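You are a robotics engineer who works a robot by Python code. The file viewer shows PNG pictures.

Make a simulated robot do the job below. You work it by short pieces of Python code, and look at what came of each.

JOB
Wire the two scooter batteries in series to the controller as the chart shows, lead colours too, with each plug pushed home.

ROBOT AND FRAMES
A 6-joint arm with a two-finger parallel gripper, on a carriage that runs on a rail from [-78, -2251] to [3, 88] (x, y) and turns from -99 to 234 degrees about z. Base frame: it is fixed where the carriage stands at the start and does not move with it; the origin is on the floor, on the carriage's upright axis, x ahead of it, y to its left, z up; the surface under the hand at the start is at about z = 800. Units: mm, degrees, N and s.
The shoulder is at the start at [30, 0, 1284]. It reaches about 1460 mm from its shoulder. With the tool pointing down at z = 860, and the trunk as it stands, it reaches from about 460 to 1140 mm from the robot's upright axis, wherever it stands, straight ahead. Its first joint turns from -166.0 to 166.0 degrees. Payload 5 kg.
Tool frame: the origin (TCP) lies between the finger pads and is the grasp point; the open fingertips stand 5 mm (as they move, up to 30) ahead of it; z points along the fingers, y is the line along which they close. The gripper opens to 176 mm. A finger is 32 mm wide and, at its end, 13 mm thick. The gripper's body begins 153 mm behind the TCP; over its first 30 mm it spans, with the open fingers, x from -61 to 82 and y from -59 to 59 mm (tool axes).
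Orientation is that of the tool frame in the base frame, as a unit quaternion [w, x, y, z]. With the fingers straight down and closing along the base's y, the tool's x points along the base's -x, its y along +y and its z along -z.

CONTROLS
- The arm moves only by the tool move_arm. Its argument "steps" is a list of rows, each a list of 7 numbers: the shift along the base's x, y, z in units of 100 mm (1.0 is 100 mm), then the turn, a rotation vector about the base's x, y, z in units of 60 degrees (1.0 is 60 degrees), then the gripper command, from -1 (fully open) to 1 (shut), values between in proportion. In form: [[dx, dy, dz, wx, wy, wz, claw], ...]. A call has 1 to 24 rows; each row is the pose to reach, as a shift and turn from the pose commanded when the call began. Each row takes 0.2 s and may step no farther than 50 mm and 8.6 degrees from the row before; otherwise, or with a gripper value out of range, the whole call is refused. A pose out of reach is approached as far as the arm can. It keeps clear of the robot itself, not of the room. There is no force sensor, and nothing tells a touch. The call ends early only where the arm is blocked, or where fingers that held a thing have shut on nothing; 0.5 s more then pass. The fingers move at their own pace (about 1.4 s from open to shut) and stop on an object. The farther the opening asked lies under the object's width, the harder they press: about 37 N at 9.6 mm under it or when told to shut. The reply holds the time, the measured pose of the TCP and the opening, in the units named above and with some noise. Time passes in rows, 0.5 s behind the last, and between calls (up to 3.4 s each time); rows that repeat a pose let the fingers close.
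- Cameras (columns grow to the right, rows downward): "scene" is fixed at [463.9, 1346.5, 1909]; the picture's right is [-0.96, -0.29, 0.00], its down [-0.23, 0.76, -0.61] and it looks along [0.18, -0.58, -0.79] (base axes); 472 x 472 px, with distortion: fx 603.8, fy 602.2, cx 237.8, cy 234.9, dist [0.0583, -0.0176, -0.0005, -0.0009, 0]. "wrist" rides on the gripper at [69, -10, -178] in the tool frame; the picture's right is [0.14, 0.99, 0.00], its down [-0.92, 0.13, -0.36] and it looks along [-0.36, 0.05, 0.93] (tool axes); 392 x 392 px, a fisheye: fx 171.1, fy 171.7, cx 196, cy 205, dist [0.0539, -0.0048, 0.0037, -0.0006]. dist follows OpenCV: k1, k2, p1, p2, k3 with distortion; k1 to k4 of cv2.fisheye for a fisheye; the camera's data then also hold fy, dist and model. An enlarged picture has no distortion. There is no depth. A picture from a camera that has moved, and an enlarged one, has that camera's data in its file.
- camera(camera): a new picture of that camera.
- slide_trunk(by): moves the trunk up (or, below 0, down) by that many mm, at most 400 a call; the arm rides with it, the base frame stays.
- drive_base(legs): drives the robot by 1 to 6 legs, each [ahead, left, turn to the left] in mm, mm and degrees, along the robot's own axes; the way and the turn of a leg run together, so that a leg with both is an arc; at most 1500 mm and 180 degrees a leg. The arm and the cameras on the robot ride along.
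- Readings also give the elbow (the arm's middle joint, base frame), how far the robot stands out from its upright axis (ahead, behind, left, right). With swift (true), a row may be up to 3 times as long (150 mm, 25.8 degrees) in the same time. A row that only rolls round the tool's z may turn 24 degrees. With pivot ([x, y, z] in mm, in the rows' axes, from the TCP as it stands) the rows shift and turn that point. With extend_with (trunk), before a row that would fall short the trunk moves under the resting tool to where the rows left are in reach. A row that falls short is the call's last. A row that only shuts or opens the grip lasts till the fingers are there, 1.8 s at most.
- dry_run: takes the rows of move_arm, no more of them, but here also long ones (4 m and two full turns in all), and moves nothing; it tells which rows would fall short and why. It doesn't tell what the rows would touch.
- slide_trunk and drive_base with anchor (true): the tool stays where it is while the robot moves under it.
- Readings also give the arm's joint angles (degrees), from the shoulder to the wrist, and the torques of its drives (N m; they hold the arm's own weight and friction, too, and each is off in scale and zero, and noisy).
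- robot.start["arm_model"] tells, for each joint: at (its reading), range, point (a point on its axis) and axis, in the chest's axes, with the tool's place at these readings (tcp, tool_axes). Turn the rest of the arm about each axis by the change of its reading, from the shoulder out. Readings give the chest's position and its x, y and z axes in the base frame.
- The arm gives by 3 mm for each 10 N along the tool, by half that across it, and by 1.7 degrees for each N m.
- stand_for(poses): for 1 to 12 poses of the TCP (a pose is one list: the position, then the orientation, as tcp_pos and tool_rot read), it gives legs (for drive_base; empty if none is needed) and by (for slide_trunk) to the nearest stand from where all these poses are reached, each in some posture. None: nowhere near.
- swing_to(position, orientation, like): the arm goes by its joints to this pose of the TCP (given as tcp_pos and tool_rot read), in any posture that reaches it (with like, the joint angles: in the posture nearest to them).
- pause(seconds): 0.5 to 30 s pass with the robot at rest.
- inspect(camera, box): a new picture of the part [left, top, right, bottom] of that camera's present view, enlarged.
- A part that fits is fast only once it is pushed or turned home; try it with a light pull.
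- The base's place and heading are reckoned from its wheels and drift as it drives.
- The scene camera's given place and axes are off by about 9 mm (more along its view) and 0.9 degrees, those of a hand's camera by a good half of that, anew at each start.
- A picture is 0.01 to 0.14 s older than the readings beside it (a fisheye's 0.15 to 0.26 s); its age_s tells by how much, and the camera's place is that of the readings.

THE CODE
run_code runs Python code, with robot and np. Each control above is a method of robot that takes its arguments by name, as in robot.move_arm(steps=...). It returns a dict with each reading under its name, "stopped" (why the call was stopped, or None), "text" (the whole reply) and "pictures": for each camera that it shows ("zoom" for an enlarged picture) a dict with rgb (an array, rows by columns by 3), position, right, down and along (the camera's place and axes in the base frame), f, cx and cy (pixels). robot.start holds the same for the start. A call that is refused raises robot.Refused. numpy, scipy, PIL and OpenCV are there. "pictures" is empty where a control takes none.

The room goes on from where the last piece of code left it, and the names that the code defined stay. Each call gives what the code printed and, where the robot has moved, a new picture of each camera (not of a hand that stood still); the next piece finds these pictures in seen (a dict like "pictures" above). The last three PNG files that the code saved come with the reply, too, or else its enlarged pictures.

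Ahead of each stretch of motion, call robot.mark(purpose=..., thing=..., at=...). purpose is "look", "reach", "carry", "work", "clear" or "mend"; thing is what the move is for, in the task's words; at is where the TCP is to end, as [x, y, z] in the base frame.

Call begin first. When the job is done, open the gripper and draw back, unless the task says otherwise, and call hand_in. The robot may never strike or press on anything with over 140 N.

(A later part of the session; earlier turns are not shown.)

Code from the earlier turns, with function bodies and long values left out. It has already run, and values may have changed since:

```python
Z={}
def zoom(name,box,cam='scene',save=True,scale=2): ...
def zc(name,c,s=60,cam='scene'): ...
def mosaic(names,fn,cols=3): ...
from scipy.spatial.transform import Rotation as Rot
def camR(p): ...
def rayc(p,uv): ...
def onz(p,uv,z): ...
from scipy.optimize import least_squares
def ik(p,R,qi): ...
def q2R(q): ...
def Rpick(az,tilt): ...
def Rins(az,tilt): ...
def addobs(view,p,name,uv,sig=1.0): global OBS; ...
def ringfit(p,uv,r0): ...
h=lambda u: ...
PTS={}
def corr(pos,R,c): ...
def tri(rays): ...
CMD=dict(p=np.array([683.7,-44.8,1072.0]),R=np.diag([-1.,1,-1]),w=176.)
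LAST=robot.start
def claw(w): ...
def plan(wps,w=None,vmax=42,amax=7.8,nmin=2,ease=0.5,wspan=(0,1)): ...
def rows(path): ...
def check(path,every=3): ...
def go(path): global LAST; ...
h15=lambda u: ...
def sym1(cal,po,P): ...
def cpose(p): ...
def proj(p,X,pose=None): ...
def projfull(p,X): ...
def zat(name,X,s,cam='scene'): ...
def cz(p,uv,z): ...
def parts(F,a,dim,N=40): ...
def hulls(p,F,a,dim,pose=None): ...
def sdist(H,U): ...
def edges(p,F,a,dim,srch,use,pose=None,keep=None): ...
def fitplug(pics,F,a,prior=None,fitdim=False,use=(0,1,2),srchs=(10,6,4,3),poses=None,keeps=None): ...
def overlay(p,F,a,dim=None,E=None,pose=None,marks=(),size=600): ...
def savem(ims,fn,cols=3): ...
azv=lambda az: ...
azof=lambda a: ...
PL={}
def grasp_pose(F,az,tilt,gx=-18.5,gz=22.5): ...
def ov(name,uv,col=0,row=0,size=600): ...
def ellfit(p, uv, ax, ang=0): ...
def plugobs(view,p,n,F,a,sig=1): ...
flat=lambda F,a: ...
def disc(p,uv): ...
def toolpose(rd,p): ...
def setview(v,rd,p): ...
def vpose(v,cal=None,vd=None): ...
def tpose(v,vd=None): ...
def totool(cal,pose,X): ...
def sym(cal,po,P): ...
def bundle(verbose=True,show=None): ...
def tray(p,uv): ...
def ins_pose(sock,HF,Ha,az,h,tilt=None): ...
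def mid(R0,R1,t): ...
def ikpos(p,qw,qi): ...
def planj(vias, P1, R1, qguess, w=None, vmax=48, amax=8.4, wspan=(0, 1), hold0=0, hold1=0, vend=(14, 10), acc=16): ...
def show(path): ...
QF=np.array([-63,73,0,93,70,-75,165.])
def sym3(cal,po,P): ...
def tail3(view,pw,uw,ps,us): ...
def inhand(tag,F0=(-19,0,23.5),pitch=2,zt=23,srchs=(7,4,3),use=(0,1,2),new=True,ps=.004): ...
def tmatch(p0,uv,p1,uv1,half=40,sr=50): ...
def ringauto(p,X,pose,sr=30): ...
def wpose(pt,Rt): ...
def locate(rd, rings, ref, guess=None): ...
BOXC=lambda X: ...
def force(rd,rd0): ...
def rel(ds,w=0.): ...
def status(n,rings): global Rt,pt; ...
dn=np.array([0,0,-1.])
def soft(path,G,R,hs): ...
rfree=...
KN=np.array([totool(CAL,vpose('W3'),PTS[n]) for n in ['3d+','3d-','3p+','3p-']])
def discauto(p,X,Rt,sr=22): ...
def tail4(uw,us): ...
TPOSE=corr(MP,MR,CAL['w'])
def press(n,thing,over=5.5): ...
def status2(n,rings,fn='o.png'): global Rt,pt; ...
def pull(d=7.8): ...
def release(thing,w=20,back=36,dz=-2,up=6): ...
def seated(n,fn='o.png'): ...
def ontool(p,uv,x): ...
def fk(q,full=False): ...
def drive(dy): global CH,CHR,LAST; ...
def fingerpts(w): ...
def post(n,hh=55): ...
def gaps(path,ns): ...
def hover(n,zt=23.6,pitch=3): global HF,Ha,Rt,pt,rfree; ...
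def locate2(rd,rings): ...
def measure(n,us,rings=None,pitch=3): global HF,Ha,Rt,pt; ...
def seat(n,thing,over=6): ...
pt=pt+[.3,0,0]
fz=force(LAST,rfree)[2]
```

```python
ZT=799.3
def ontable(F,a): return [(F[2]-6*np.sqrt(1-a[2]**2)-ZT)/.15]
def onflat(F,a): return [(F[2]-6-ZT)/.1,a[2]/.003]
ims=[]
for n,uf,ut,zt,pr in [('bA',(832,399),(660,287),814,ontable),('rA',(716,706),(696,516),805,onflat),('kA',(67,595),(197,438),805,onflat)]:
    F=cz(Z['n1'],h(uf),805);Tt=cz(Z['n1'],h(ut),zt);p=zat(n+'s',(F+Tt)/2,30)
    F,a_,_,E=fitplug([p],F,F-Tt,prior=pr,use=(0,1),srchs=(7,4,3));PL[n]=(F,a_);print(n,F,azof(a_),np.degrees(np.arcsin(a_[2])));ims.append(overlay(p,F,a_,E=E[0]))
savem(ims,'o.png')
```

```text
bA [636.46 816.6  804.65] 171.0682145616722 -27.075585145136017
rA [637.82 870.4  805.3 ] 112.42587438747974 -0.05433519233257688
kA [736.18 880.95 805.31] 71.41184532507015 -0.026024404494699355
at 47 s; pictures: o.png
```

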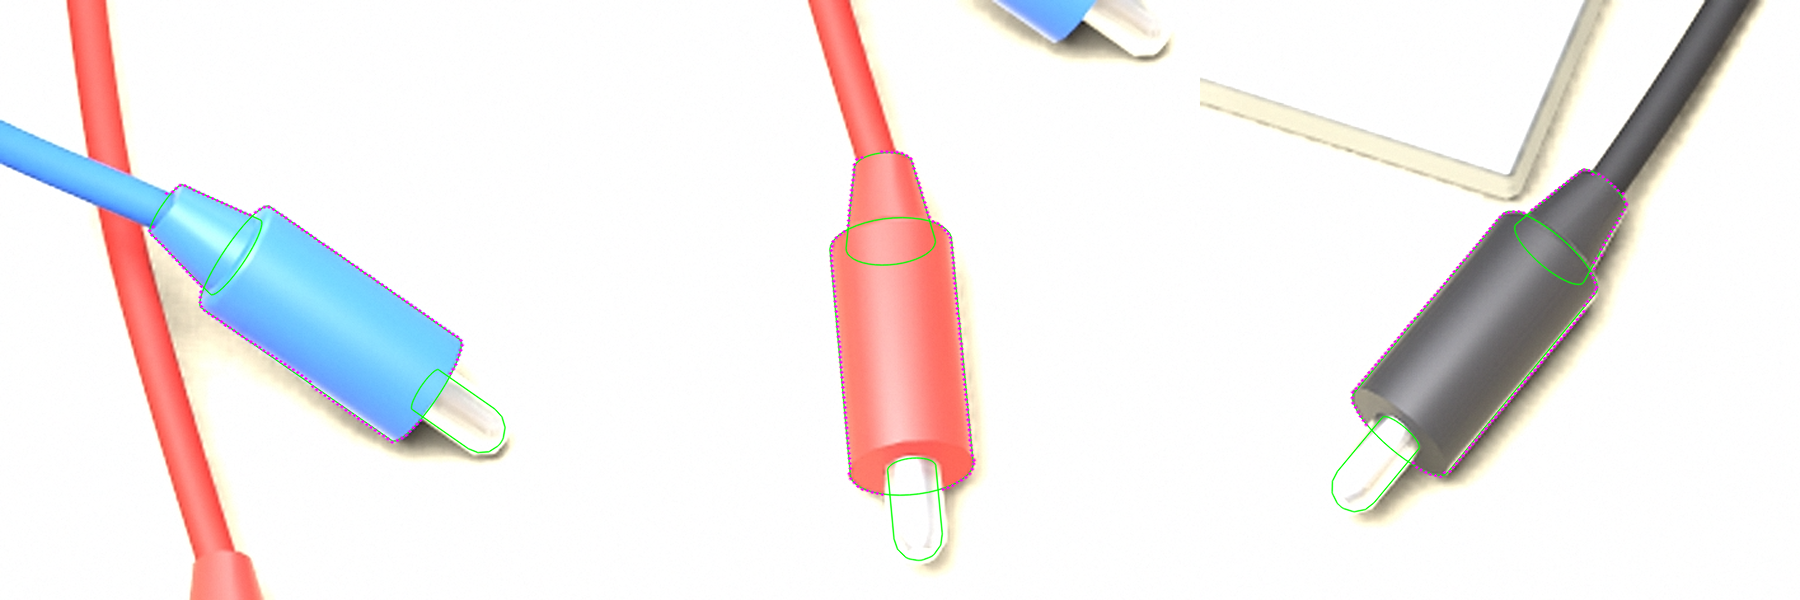

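```python
F,a_=PL['bA'];G,RGp=grasp_pose(F,azof(a_),-21,gx=-19.5,gz=25);print(G,ik(G-[8,235,0],RGp,[-50,65,0,80,0,30,-110])[0],(G+fingerpts(26)@RGp.T)[:,2].min())
def chain(first,fn):
    sv=dict(CMD);CMD['p'],CMD['R'],CMD['w']=first[-1]
    try: rest=fn()
    finally: CMD.update(sv)
    return first+rest
z=CMD['R'][:,2];o=np.array([0,0,-2.5]);first=rel([o],0.)+rel([o,o-z*6+[0,-.7,0],o-z*18+[0,-2,2]],18.)
Pm=np.array([615,545,965.]);qm=ikpos(Pm,[-10,14,45],LAST['joint angles']);Rm=fk(qm)[1]
path=chain(first,lambda:planj([(665,535,895)],Pm,Rm,qm,w=26,vend=(24,14)));show(path);gaps(path[3:],['c-','c+','2-'])
print(len(path));print(robot.dry_run(steps=rows(path[:24]))['text'])
```

```text
[645.59 815.17 834.97] [-56.54  64.88   0.    82.67 -40.99  29.81 -79.05] 802.167270143949
from [-63.74  81.04   0.    86.74  69.77 -82.66 168.52] to [-50.54  50.56   0.    98.26 -10.    14.    45.  ] 1.235408628325912e-13
[725. 532. 870.] z [ 0.99 -0.09 -0.05] x [ 0.05 -0.    1.  ] w0 body low 817 tips low 852
[725. 532. 870.] z [ 0.99 -0.09 -0.05] x [ 0.05 -0.    1.  ] w18 body low 817 tips low 852
[719. 532. 870.] z [ 0.99 -0.09 -0.05] x [ 0.05 -0.    1.  ] w18 body low 817 tips low 853
[707. 531. 873.] z [ 0.99 -0.09 -0.05] x [ 0.05 -0.    1.  ] w18 body low 820 tips low 855
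[700. 532. 875.] z [ 0.99 -0.03 -0.12] x [0.12 0.11 0.99] w18 body low 826 tips low 853
[693. 532. 878.] z [ 0.98  0.02 -0.18] x [0.17 0.22 0.96] w19 body low 835 tips low 852
[687. 533. 881.] z [ 0.97  0.07 -0.25] x [0.21 0.33 0.92] w19 body low 845 tips low 851
[682. 533. 884.] z [ 0.94  0.11 -0.32] x [0.24 0.45 0.86] w19 body low 856 tips low 850
[677. 534. 887.] z [ 0.91  0.15 -0.38] x [0.24 0.55 0.8 ] w20 body low 869 tips low 850
[673. 534. 889.] z [ 0.87  0.19 -0.44] x [0.23 0.65 0.73] w20 body low 882 tips low 851
[668. 535. 892.] z [ 0.83  0.23 -0.5 ] x [0.19 0.73 0.65] w20 body low 896 tips low 852
[664. 535. 896.] z [ 0.79  0.26 -0.56] x [0.13 0.81 0.57] w21 body low 910 tips low 854
[661. 536. 899.] z [ 0.74  0.29 -0.61] x [0.06 0.87 0.49] w21 body low 924 tips low 856
[657. 536. 902.] z [ 0.69  0.32 -0.65] x [-0.03  0.91  0.42] w21 body low 938 tips low 859
[653. 537. 905.] z [ 0.64  0.34 -0.69] x [-0.13  0.93  0.34] w22 body low 952 tips low 863
[650. 537. 909.] z [ 0.59  0.36 -0.72] x [-0.23  0.93  0.27] w22 body low 966 tips low 866
[647. 538. 912.] z [ 0.54  0.37 -0.76] x [-0.34  0.92  0.2 ] w22 body low 979 tips low 870
[644. 538. 916.] z [ 0.5   0.38 -0.78] x [-0.46  0.88  0.13] w23 body low 992 tips low 875
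[641. 539. 920.] z [ 0.45  0.38 -0.81] x [-0.56  0.82  0.07] w23 body low 1004 tips low 879
[638. 539. 923.] z [ 0.41  0.38 -0.83] x [-0.66  0.75  0.01] w23 body low 1017 tips low 884
[635. 540. 927.] z [ 0.37  0.37 -0.85] x [-0.75  0.66 -0.04] w24 body low 1024 tips low 888
[632. 540. 932.] z [ 0.34  0.36 -0.87] x [-0.83  0.55 -0.09] w24 body low 1029 tips low 892
[629. 541. 936.] z [ 0.31  0.34 -0.89] x [-0.89  0.44 -0.14] w24 body low 1035 tips low 897
[626. 542. 941.] z [ 0.28  0.32 -0.91] x [-0.93  0.31 -0.18] w25 body low 1042 tips low 902
[624. 542. 946.] z [ 0.26  0.3  -0.92] x [-0.96  0.18 -0.21] w25 body low 1050 tips low 907
[621. 543. 951.] z [ 0.24  0.27 -0.93] x [-0.97  0.04 -0.24] w25 body low 1059 tips low 914
[618. 544. 958.] z [ 0.23  0.24 -0.94] x [-0.96 -0.1  -0.26] w26 body low 1069 tips low 921
[615. 545. 965.] z [ 0.22  0.2  -0.95] x [-0.94 -0.23 -0.27] w26 body low 1081 tips low 930
gap to plugs [  7.  12.  16.  20.  23.  26.  30.  35.  39.  44.  47.  49.  52.  55.  59.  64.  68.  73.  78.  84.  90.  97.  99. 100. 103.] 
gap to boxes [  5.   7.  16.  23.  29.  34.  39.  44.  48.  52.  57.  61.  65.  70.  75.  80.  85.  91.  97. 102. 106. 110. 114. 119. 125.]
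28
every row is in reach
at 47 s; pictures: scene, wrist
```

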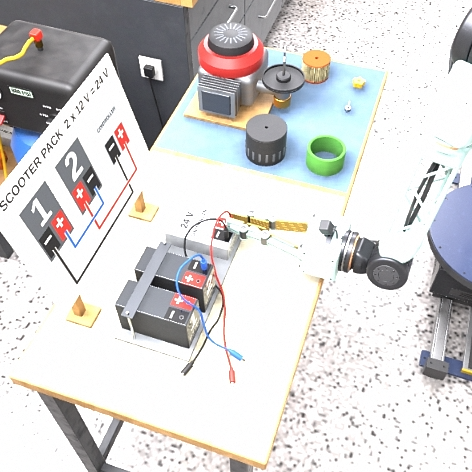

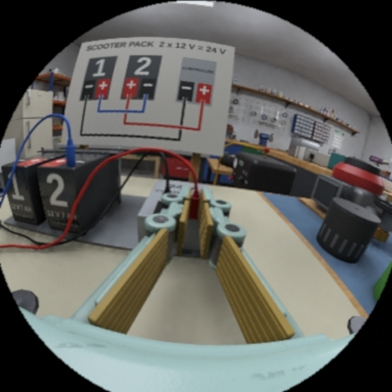

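```python
print(ik(G-[8,235,0],RGp,[-56,65,0,82,139,-30,101])[0])
Pm=np.array([632,548,925.]);Rm=mid(CMD['R'],RGp,.36)
path=chain(first,lambda:planj([(675,534,888)],Pm,Rm,LAST['joint angles'],w=26,vend=(24,14)));show(path);g=gaps(path[3:],['c-','c+','2-'])
t=robot.dry_run(steps=rows(path))['text'];print(t)
if t.startswith('every row'):
    robot.mark(purpose='clear',thing='red lead plug',at=[float(x) for x in Pm])
    r=go(path);seated('c+')
    robot.mark(purpose='reach',thing='blue lead plug',at=[float(x) for x in G])
    r=drive(232)
```

```text
[-56.54  64.88   0.    82.66 139.02 -29.82 100.95]
from [-63.74  81.04   0.    86.74  69.77 -82.66 168.52] to [-66.89  65.65   0.    97.    82.33 -59.5  161.27] 3.9021233408547204e-13
[725. 532. 870.] z [ 0.99 -0.09 -0.05] x [ 0.05 -0.    1.  ] w0 body low 817 tips low 852
[725. 532. 870.] z [ 0.99 -0.09 -0.05] x [ 0.05 -0.    1.  ] w18 body low 817 tips low 852
[719. 532. 870.] z [ 0.99 -0.09 -0.05] x [ 0.05 -0.    1.  ] w18 body low 817 tips low 853
[707. 531. 873.] z [ 0.99 -0.09 -0.05] x [ 0.05 -0.    1.  ] w18 body low 820 tips low 855
[691. 532. 879.] z [ 0.99 -0.09 -0.12] x [0.12 0.01 0.99] w20 body low 835 tips low 860
[669. 535. 892.] z [ 0.97 -0.1  -0.24] x [0.24 0.   0.97] w21 body low 868 tips low 869
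[651. 540. 906.] z [ 0.93 -0.11 -0.36] x [ 0.36 -0.02  0.93] w23 body low 903 tips low 881
[638. 545. 918.] z [ 0.9  -0.1  -0.42] x [ 0.42 -0.05  0.91] w24 body low 927 tips low 891
[632. 548. 925.] z [ 0.89 -0.1  -0.45] x [ 0.45 -0.06  0.89] w26 body low 939 tips low 898
gap to plugs [ 7. 21. 40. 57. 70. 78.] 
gap to boxes [ 5. 16. 42. 66. 83. 93.]
every row is in reach
stopped None t 49.8 tcp [631.8, 547.9, 926.1] err [-0.2 -0.1  1.1] [-0.   -0.19  0.25] w 25.6 
 q [-66.9, 65.7, 0.0, 97.1, 82.1, -59.6, 161.4] tq [-2.1, -69.05, 1.11, -12.42, -1.21, -3.3, 0.16] chest [-4.8, -150.7, 1284.1]
t: 51.8
tcp_pos: [638.0, 785.4, 925.3]
tool_rot: [0.023, 0.85, -0.047, 0.524]
width: 25.6
joint angles: [-66.8, 65.7, 0.0, 96.9, 82.2, -59.5, 161.3]
joint torques: [-1.39, -69.73, 0.64, -12.91, -1.26, -2.81, 0.1]
elbow: [272.4, 645.4, 1512.0]
trunk travel left (down, up): [-251.0, 99.0]
robot x, y, heading: [0.8, 82.7, 0.1]
stands out: [674.0, 247.0, 793.0, 2569.0]
chest position: [2.9, 82.1, 1283.7]
chest axes: [[1.0, 0.0057, 0.0001], [-0.0057, 1.0, 0.0001], [-0.0001, -0.0001, 1.0]]
err [1.92 1.48 0.17] [ 0.04 -0.03  0.08] [637.6  784.21 925.06]
at 52 s; pictures: scene, wrist, o.png
```

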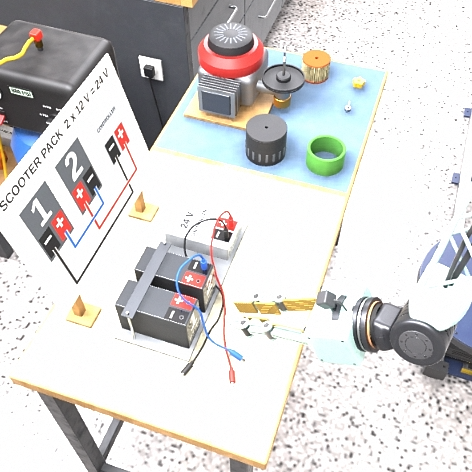

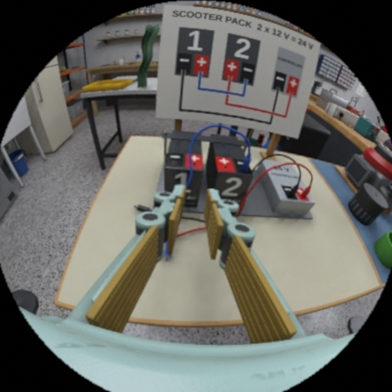

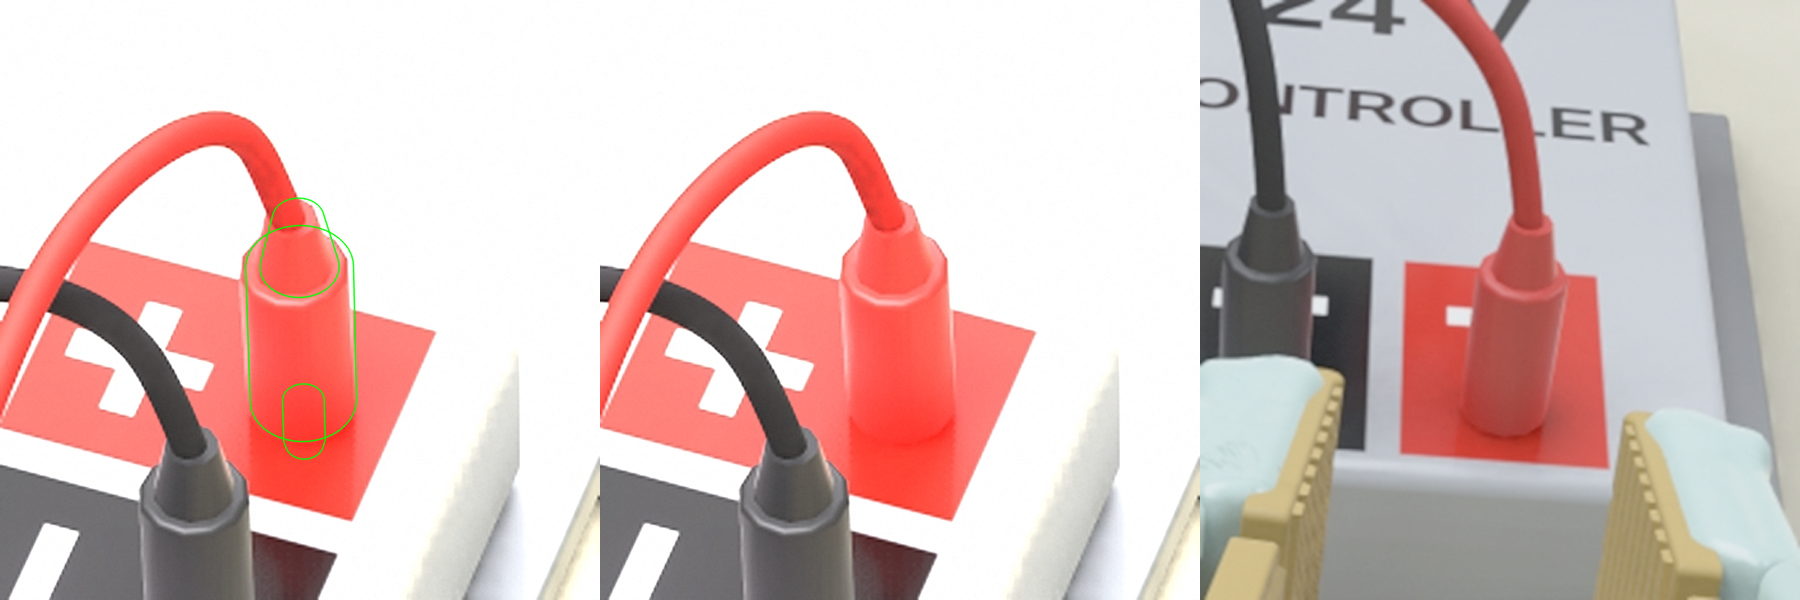

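```python
Pp=G-RGp[:,2]*26
path=plan([(Pp,RGp)],w=26,vmax=24,amax=7.8);check(path)
r=go(path)
zat('b1',F-12*a_,56,'wrist');zat('b2',F-12*a_,30);pt,Rt=toolpose(r,Z['b1']);KN26=KN+np.array([[0,7.6,.8],[0,-7.6,.8]]*2);zat('kn',pt+Rt@[0,0,-10],56)
F1,a1,_,E=fitplug([Z['b1'],Z['bAs']],F,a_,poses=[wpose(pt,Rt),None],use=(0,1),srchs=(20,12,7,4,3))
print(F1,azof(a1),np.degrees(np.arcsin(a1[2])),'tool',Rt.T@(F1-pt),Rt.T@a1)
savem([overlay(Z['b1'],F1,a1,E=E[0],pose=wpose(pt,Rt)),overlay(Z['b2'],F1,a1),overlay(Z['kn'],None,dn,marks=pt+KN26@Rt.T)],'o.png')
```

```text
rows 6 min [-66.8   62.08   0.    83.54  82.2  -59.5  100.24] max [-56.85  65.7    0.    96.9  140.17 -30.77 161.3 ] step [ 2.32  1.49  0.    3.75 17.63  8.2  18.08]
every row is in reach
stopped None t 54.1 tcp [638.0, 816.7, 861.2] err [1.61 0.09 1.95] [-0.09 -0.15 -0.07] w 25.6 
 q [-56.8, 62.9, 0.0, 83.6, 139.9, -30.9, 100.5] tq [-1.36, -73.21, 2.69, -19.16, -0.94, -0.36, -0.02] chest [4.1, 83.5, 1283.9]
[637.07 814.42 800.09] 170.62119782704357 -26.070364680617917 tool [-22.82   1.94  56.99] [-1.   -0.01  0.09]
at 54 s; pictures: scene, wrist, o.png
```

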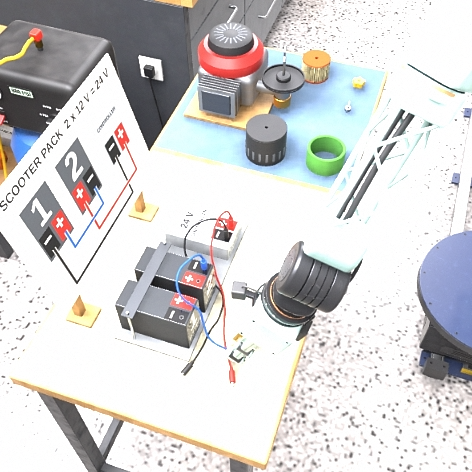

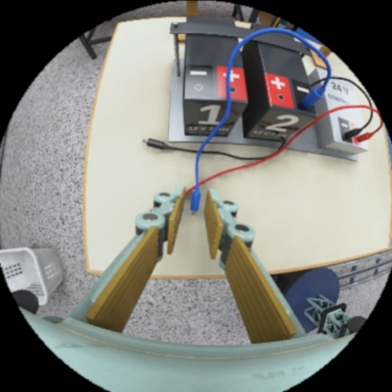

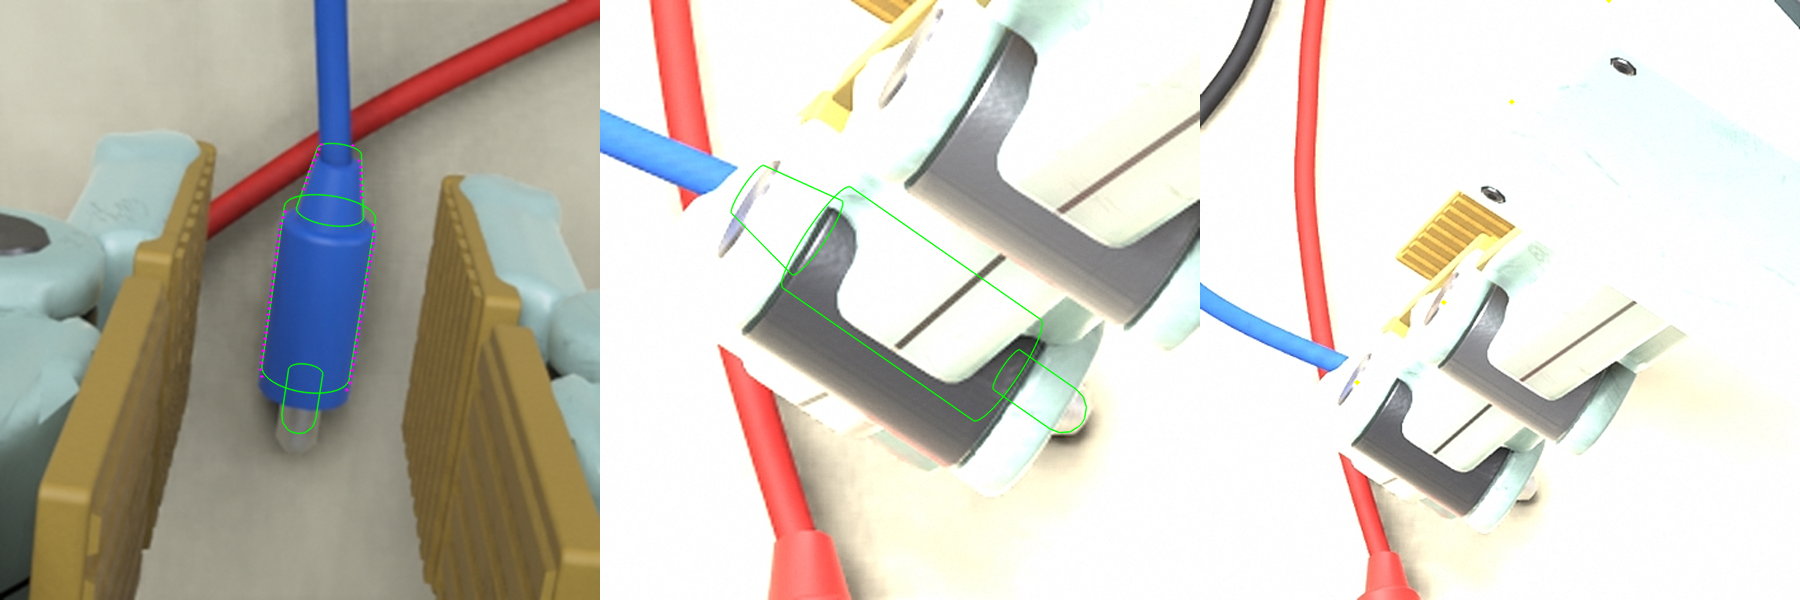

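```python
ob=[]
for n in ('2+','1-'):
    p=zat('r'+n,PTS[n],36,'wrist');uv,s=ringauto(p,PTS[n],wpose(pt,Rt),50);print(n,s,uv-proj(p,PTS[n],wpose(pt,Rt))[0]);ob.append((p,PTS[n],uv))
F2,a2,_,E=fitplug([Z['b1']],(-22.7,1.9,52.5),(-1,0,.1),poses=[TPOSE],prior=lambda F,a:[(a[2]-.1)/.02],srchs=(7,4,3));print(F2,a2)
ob+=[(Z['b1'],F+a_*u,proj(Z['b1'],F2+a2*u,TPOSE)[0]) for u in (0,)]
def f(x):
    return np.r_[np.ravel([(proj(p,X,wpose(pt+x[:3],Rot.from_rotvec(x[3:],degrees=True).as_matrix()@Rt))[0]-uv) for p,X,uv in ob]),x[:3]/3,x[3:]/.3]
s=least_squares(f,np.zeros(6));print(s.x,s.fun);p2=pt+s.x[:3];R2=Rot.from_rotvec(s.x[3:],degrees=True).as_matrix()@Rt
print('vs cmd',p2-CMD['p'],pt-CMD['p'],'plug in tool',R2.T@(F-p2),R2.T@a_)
savem([overlay(Z['b1'],F2,a2,E=E[0],pose=TPOSE),overlay(Z['b1'],F,a_,pose=wpose(p2,R2)),overlay(Z['kn'],None,dn,marks=p2+KN26@R2.T)],'o.png')
```

```text
2+ 90.0 [13.1  4.7]
1- 44.06970394954529 [12.9  6.8]
[-22.12   1.68  49.36] [-1.   -0.    0.09]
[ 1.42  1.61 -0.81  0.03 -0.04 -0.05] [ 0.04  0.07 -0.04 -0.02 -0.02 -0.09  0.47  0.54 -0.27  0.11 -0.15 -0.18]
vs cmd [3.12 1.29 1.41] [ 1.71 -0.32  2.22] plug in tool [-22.87   1.74  51.21] [-0.99  0.    0.1 ]
at 54 s; pictures: o.png
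```

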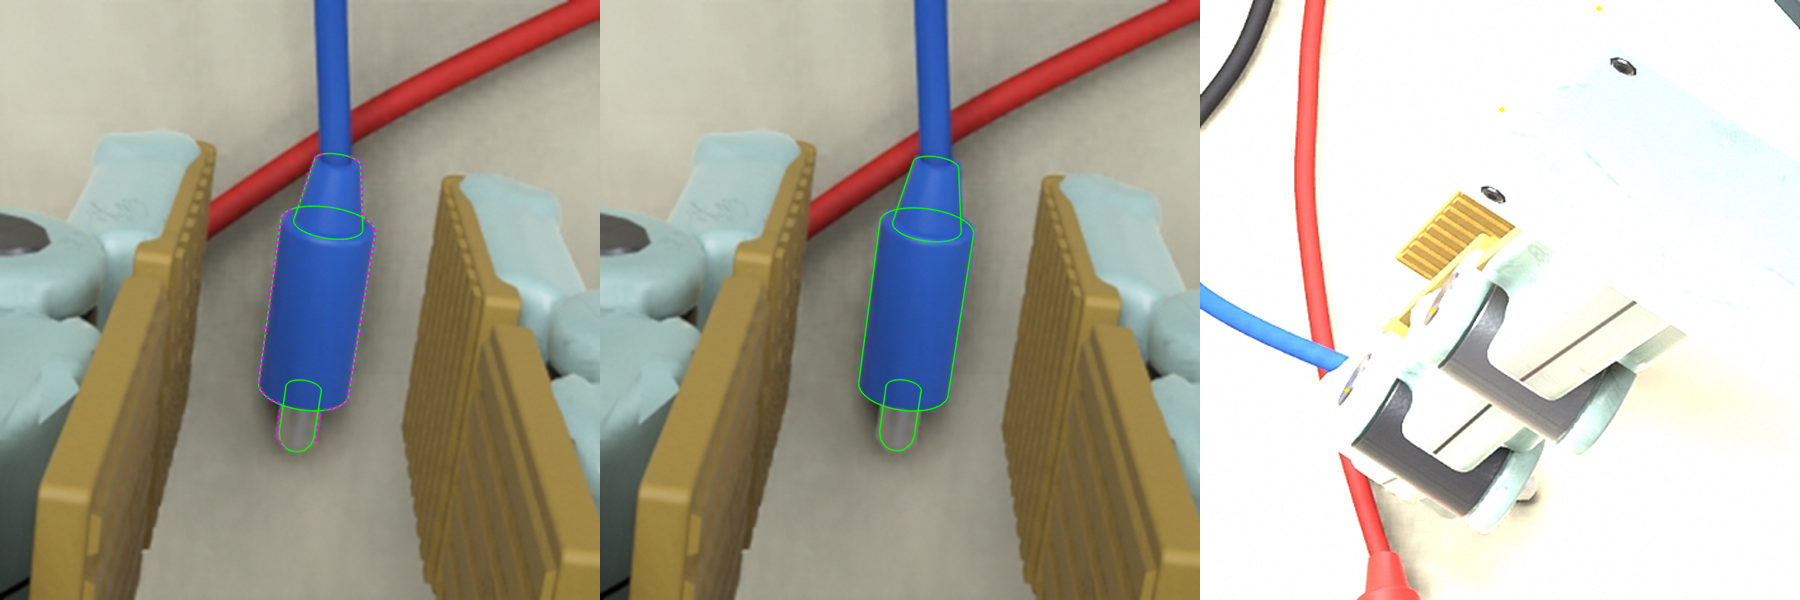

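```python
CMD['p']=CMD['p']+[2.8,1.0,0];G2=G+RGp[:,2]*.5
path=[(G2-RGp[:,2]*d,RGp,26.) for d in (18,9,3,0)]+[(G2,RGp,0.)]
r=go(path)
HF,Ha,im0=inhand('h1',F0=(-19.5,0,25),pitch=5.5,zt=22,srchs=(14,7,4,3),ps=.01)
savem([im0,overlay(Z['h1'],None,dn)],'o.png')
P1,R1=ins_pose(PTS['1+'],HF,Ha,-6,7,tilt=5);p0=CMD['p'];print(ik(P1-[0,0,22],R1,QF)[0])
path=planj([p0+[-3,0,22],(650,805,915),(690,788,962),P1+[-2,0,14]],P1,R1,QF,hold0=1,hold1=1,vend=(14,3),acc=14)
path=soft(path,P1,R1,(5,1.5,0));show(path);t=robot.dry_run(steps=rows(path))['text'];print(t);g=gaps(path,['2-'])
```

```text
stopped None t 56.0 tcp [643.0, 815.0, 833.9] err [-2.77 -0.14 -0.61] [-0.11 -0.15  0.05] w 12.5 
 q [-56.4, 64.9, 0.0, 82.8, 138.7, -30.0, 101.5] tq [-2.33, -74.51, 1.62, -18.34, -1.04, -0.57, 0.07] chest [4.1, 83.6, 1283.9]
in hand [-18.32   0.3   23.49] [-1.   -0.    0.05] pitch 2.7 tip [-27.61   0.29  23.92] tail [13.65  0.35 22.  ]
[-62.79  77.44   0.    85.85  71.3  -79.3  164.13]
from [-56.46  63.38   0.    83.09 140.25 -30.73  99.76] to [-62.91  74.41   0.    88.2   71.54 -79.12 163.46] 5.417249470422528e-13
[643. 815. 847.] z [ 0.35 -0.06 -0.93] x [ 0.92 -0.14  0.36] w0 body low 968 tips low 815
[643. 814. 873.] z [ 0.4  -0.09 -0.91] x [ 0.9  -0.13  0.41] w0 body low 985 tips low 840
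[646. 810. 896.] z [ 0.5  -0.16 -0.85] x [ 0.85 -0.1   0.52] w0 body low 989 tips low 862
[650. 805. 914.] z [ 0.6  -0.21 -0.77] x [ 0.77 -0.07  0.63] w0 body low 986 tips low 879
[655. 801. 929.] z [ 0.7  -0.24 -0.67] x [ 0.69 -0.03  0.73] w0 body low 979 tips low 895
[665. 797. 944.] z [ 0.79 -0.25 -0.56] x [ 0.58 -0.    0.81] w0 body low 973 tips low 911
[676. 792. 956.] z [ 0.86 -0.24 -0.45] x [0.47 0.02 0.88] w0 body low 964 tips low 926
[690. 788. 962.] z [ 0.92 -0.21 -0.33] x [0.34 0.03 0.94] w0 body low 949 tips low 935
[710. 784. 960.] z [ 0.96 -0.17 -0.21] x [0.22 0.02 0.98] w0 body low 929 tips low 937
[729. 781. 954.] z [ 0.99 -0.12 -0.11] x [ 0.12 -0.    0.99] w0 body low 910 tips low 934
[735. 781. 941.] z [ 0.99 -0.1  -0.09] x [ 0.09 -0.01  1.  ] w0 body low 894 tips low 923
[735. 781. 938.] z [ 0.99 -0.1  -0.09] x [ 0.09 -0.01  1.  ] w0 body low 891 tips low 920
[735. 781. 936.] z [ 0.99 -0.1  -0.09] x [ 0.09 -0.01  1.  ] w0 body low 889 tips low 918
every row is in reach
gap to plugs [136. 131. 120. 112. 104.  95.  85.  77.  67.  59.  58.  58.  58.] 
gap to boxes [65. 64. 58. 53. 49. 51. 47. 42. 29. 24. 12.  8.  7.]
at 56 s; pictures: scene, wrist, o.png
```

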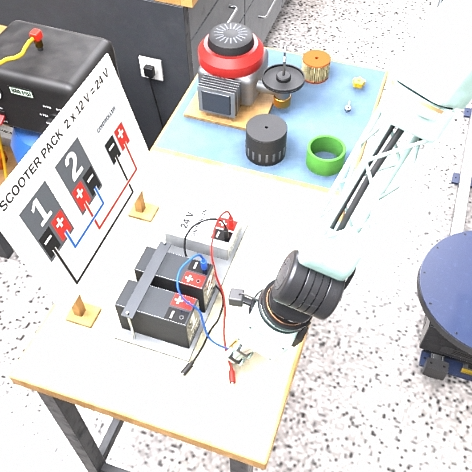

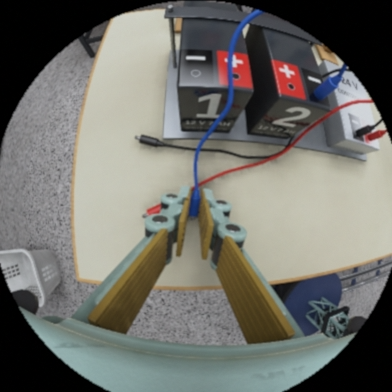

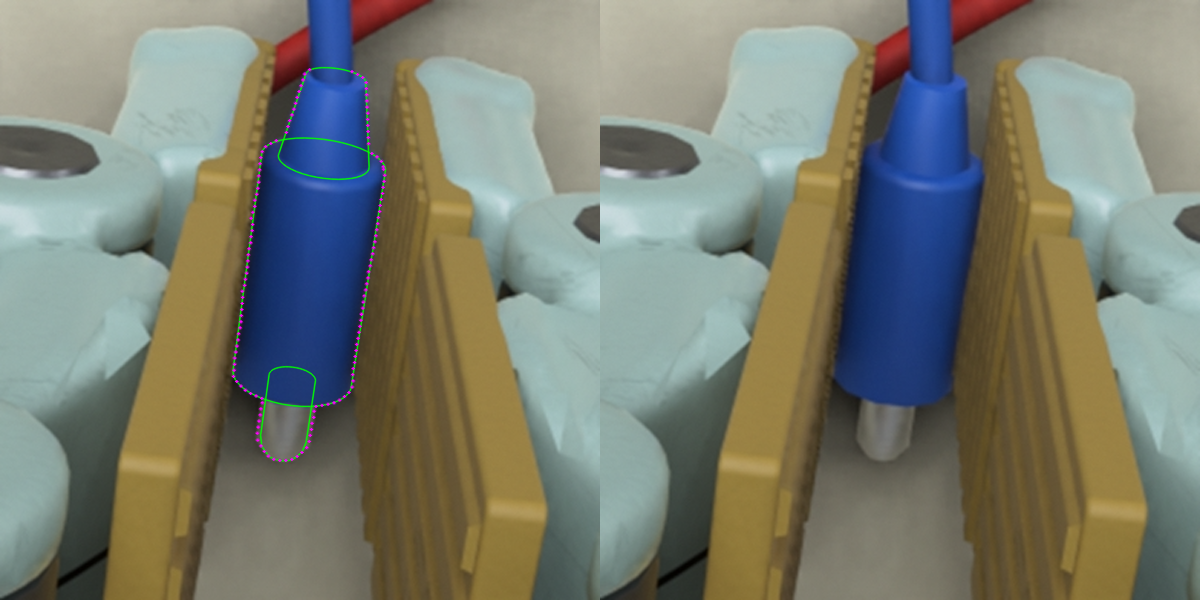

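```python
HF,Ha,im0=inhand('h1',F0=HF,pitch=5,zt=22,srchs=(4,3),ps=.002,new=False)
P1,R1=ins_pose(PTS['1+'],HF,Ha,-6,7,tilt=5)
path=planj([p0+[-3,0,22],(650,805,915),(690,788,962),P1+[-2,0,14]],P1,R1,QF,hold0=1,hold1=1,vend=(14,3),acc=14)
path=soft(path,P1,R1,(7,3,1,0));t=robot.dry_run(steps=rows(path))['text'];print(t)
if t.startswith('every row'):
    robot.mark(purpose='carry',thing='blue lead plug to battery 1 plus',at=[float(x) for x in P1])
    r=go(path);hover('1+',zt=22,pitch=5)
```

```text
in hand [-18.7    0.35  24.73] [-1.   -0.    0.09] pitch 4.9 tip [-27.97   0.35  25.52] tail [13.18  0.37 21.99]
from [-56.46  63.38   0.    83.09 140.25 -30.73  99.76] to [-63.01  74.36   0.    88.31  71.63 -79.16 163.5 ] 3.5063860188313155e-13
every row is in reach
stopped None t 59.1 tcp [731.1, 780.6, 936.5] err [-2.01 -0.44 -0.49] [-0.2  -0.2  -0.24] w 12.5 
 q [-63.0, 75.6, 0.0, 87.6, 71.6, -79.5, 163.9] tq [-1.67, -72.39, 2.46, -12.83, -1.36, -3.24, -0.07] chest [4.1, 83.6, 1283.9]
in hand [-18.69   0.14  24.73] [-1.   -0.    0.09] pitch 4.9 tip [-27.96   0.12  25.53] tail [13.19  0.22 21.99]
at 59 s; pictures: scene, wrist, o.png
```

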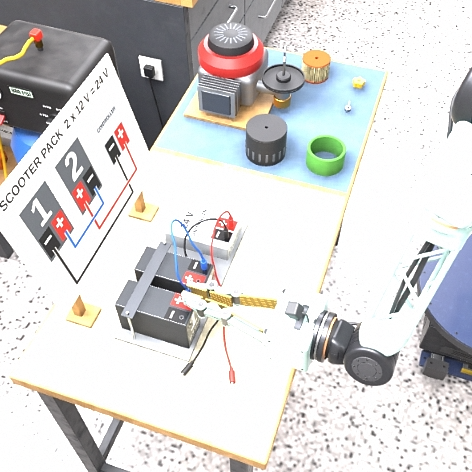

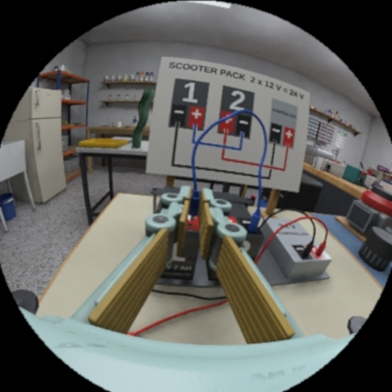

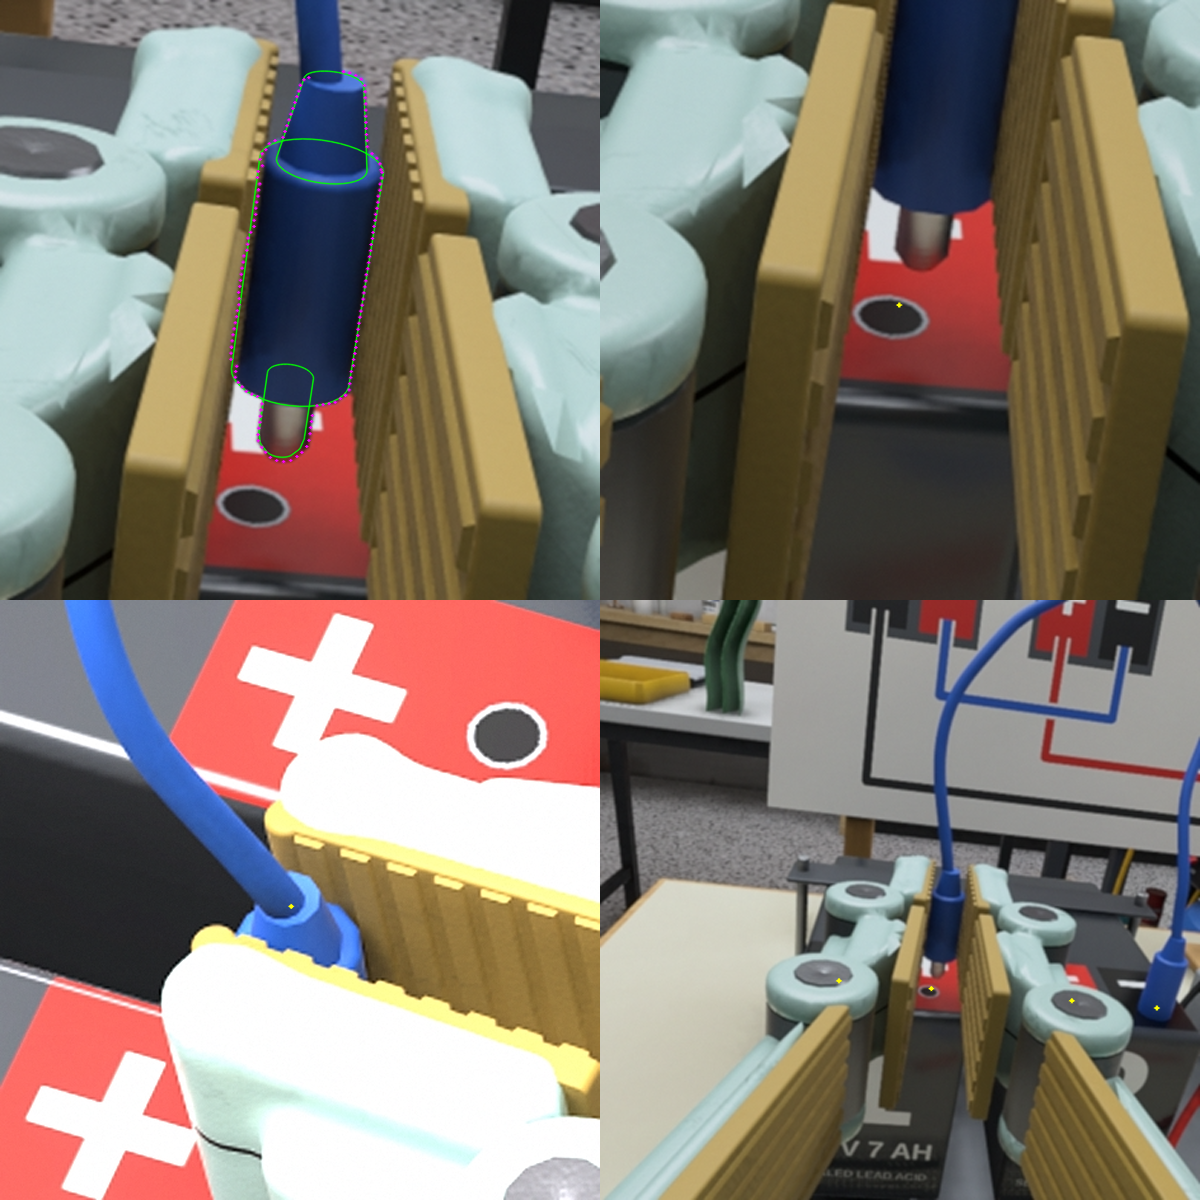

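```python
e=measure('1+',(290,897),pitch=5)
```

```text
1+ score 59 [-5.2  7.8]
 disc 26 [ 2.4 -3.5] disc 22 [ 2.2 -1.6] disc 20 [ 2.1 -0.6] disc 20 [ 1.7 -0.3]
res [ 0.12 -0.04 -0.09  1.52 -0.1  -0.01  0.04 -0.43  0.16 -0.72 -0.14 -0.26  0.   -0.32 -0.31 -0.52  0.81]
vs reading [-0.28 -0.52  0.  ] vs cmd [-2.86 -1.45 -0.55]
miss 0.17
tail [13.07  0.4  22.73]
in hand [-19.01   0.13  25.43] [-1.   -0.    0.08] pitch 4.9 tip [-28.28   0.09  26.22] tail [12.88  0.26 22.72]
tip-sock [-2.07 -1.48  6.18] axis [  0.09   0.04 -57.3 ]
at 59 s; pictures: m.png
```

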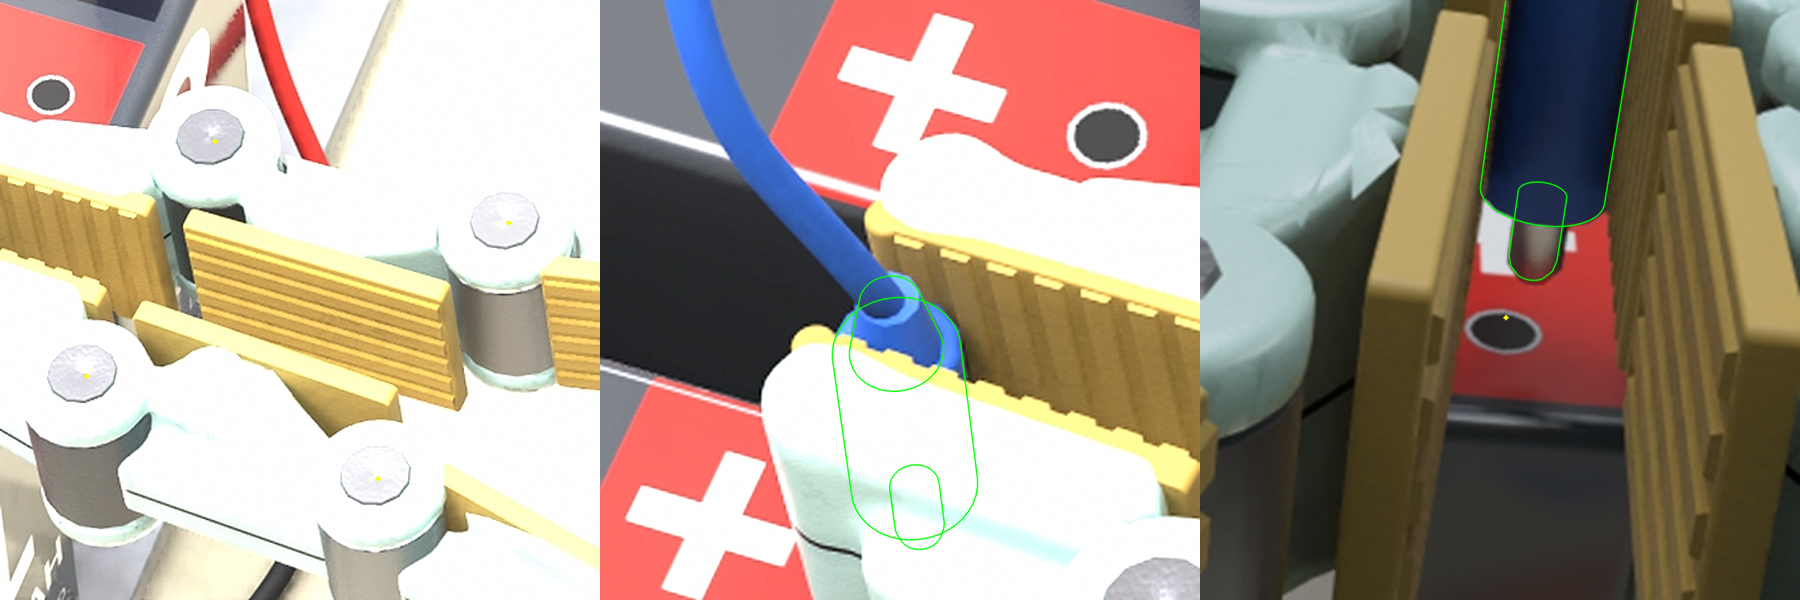

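```python
def press(n,thing,over=5.5):
    e=pt+Rt@(HF+9.3*Ha)-PTS[n];D=e[2]-(pt-CMD['p'])[2]+9.9+over;k=int(np.ceil(D/3.2))
    robot.mark(purpose='work',thing=thing,at=[float(x) for x in CMD['p']-e-[0,0,9.3]])
    return go(rel([(-e[0],-e[1],-1.5)]+[(-e[0],-e[1],-1.5-(D-1.5)*(i+1)/k) for i in range(k)]))
def seat(n,thing,over=5.8,rings=[]):
    r=press(n,thing,over);e=status2(n,rings,'o1.png');fz=force(LAST,rfree)[2]
    if e[2]<-8.5 and fz>10:
        r=pull(r['tcp_pos'][2]-CMD['p'][2]+2.3);e=status2(n,rings)
CMD['p']=CMD['p']-[2.5,1.1,0];pt=pt+[.2,.2,0]
seat('1+','blue plug into battery 1 plus')
```

```text
stopped None t 61.2 tcp [733.6, 782.5, 919.7] err [1.12 1.28 5.14] [-0.23 -0.85 -0.08] w 12.5 
 q [-62.9, 77.5, 0.0, 85.7, 71.5, -80.1, 163.9] tq [-3.8, -60.64, 1.81, -12.56, -1.53, 1.92, 0.07] chest [3.0, 83.1, 1284.4]
 disc 26 [ 5.9 -2.4] disc 21 [4.4 0.5] disc 19 [1.9 1.8] disc 20 [4.7 0.7]
res [-1.09  2.16  0.03 -0.13  1.95 -0.9  -0.25 -0.1  -0.41 -0.17 -0.12 -0.1  -0.2  -0.31  0.  ]
vs reading [-0.81 -0.33 -0.23] vs cmd [ 0.18 -0.03  4.59]
tip-sock [  0.66   0.09 -10.86] axis [  0.7    0.02 -57.3 ] force [-3.04 -4.69 13.95]
stopped None t 62.1 tcp [733.9, 782.3, 920.1] err [ 1.42  1.08 -1.9 ] [-0.17  0.12  0.08] w 12.5 
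 q [-62.8, 76.9, 0.0, 86.5, 71.4, -79.3, 164.1] tq [-4.49, -78.13, 3.23, -15.8, -1.84, -5.53, 0.02] chest [3.5, 84.8, 1283.0]
 disc 26 [1.  0.3] disc 21 [1.1 1.7] disc 19 [1.1 2.5] disc 20 [1.  2.2]
res [ 0.07  1.   -0.09 -0.02  0.01 -0.52 -0.   -0.23 -0.16  0.15  0.01 -0.11 -0.19 -0.21  0.  ]
vs reading [-0.32  0.29  0.01] vs cmd [ 0.43 -0.34 -2.63]
tip-sock [  0.45  -0.08 -11.01] axis [ -0.2   0.1 -57.3] force [ 2.48 -0.42 -7.08]
at 62 s; pictures: scene, wrist, o1.png, o.png
```

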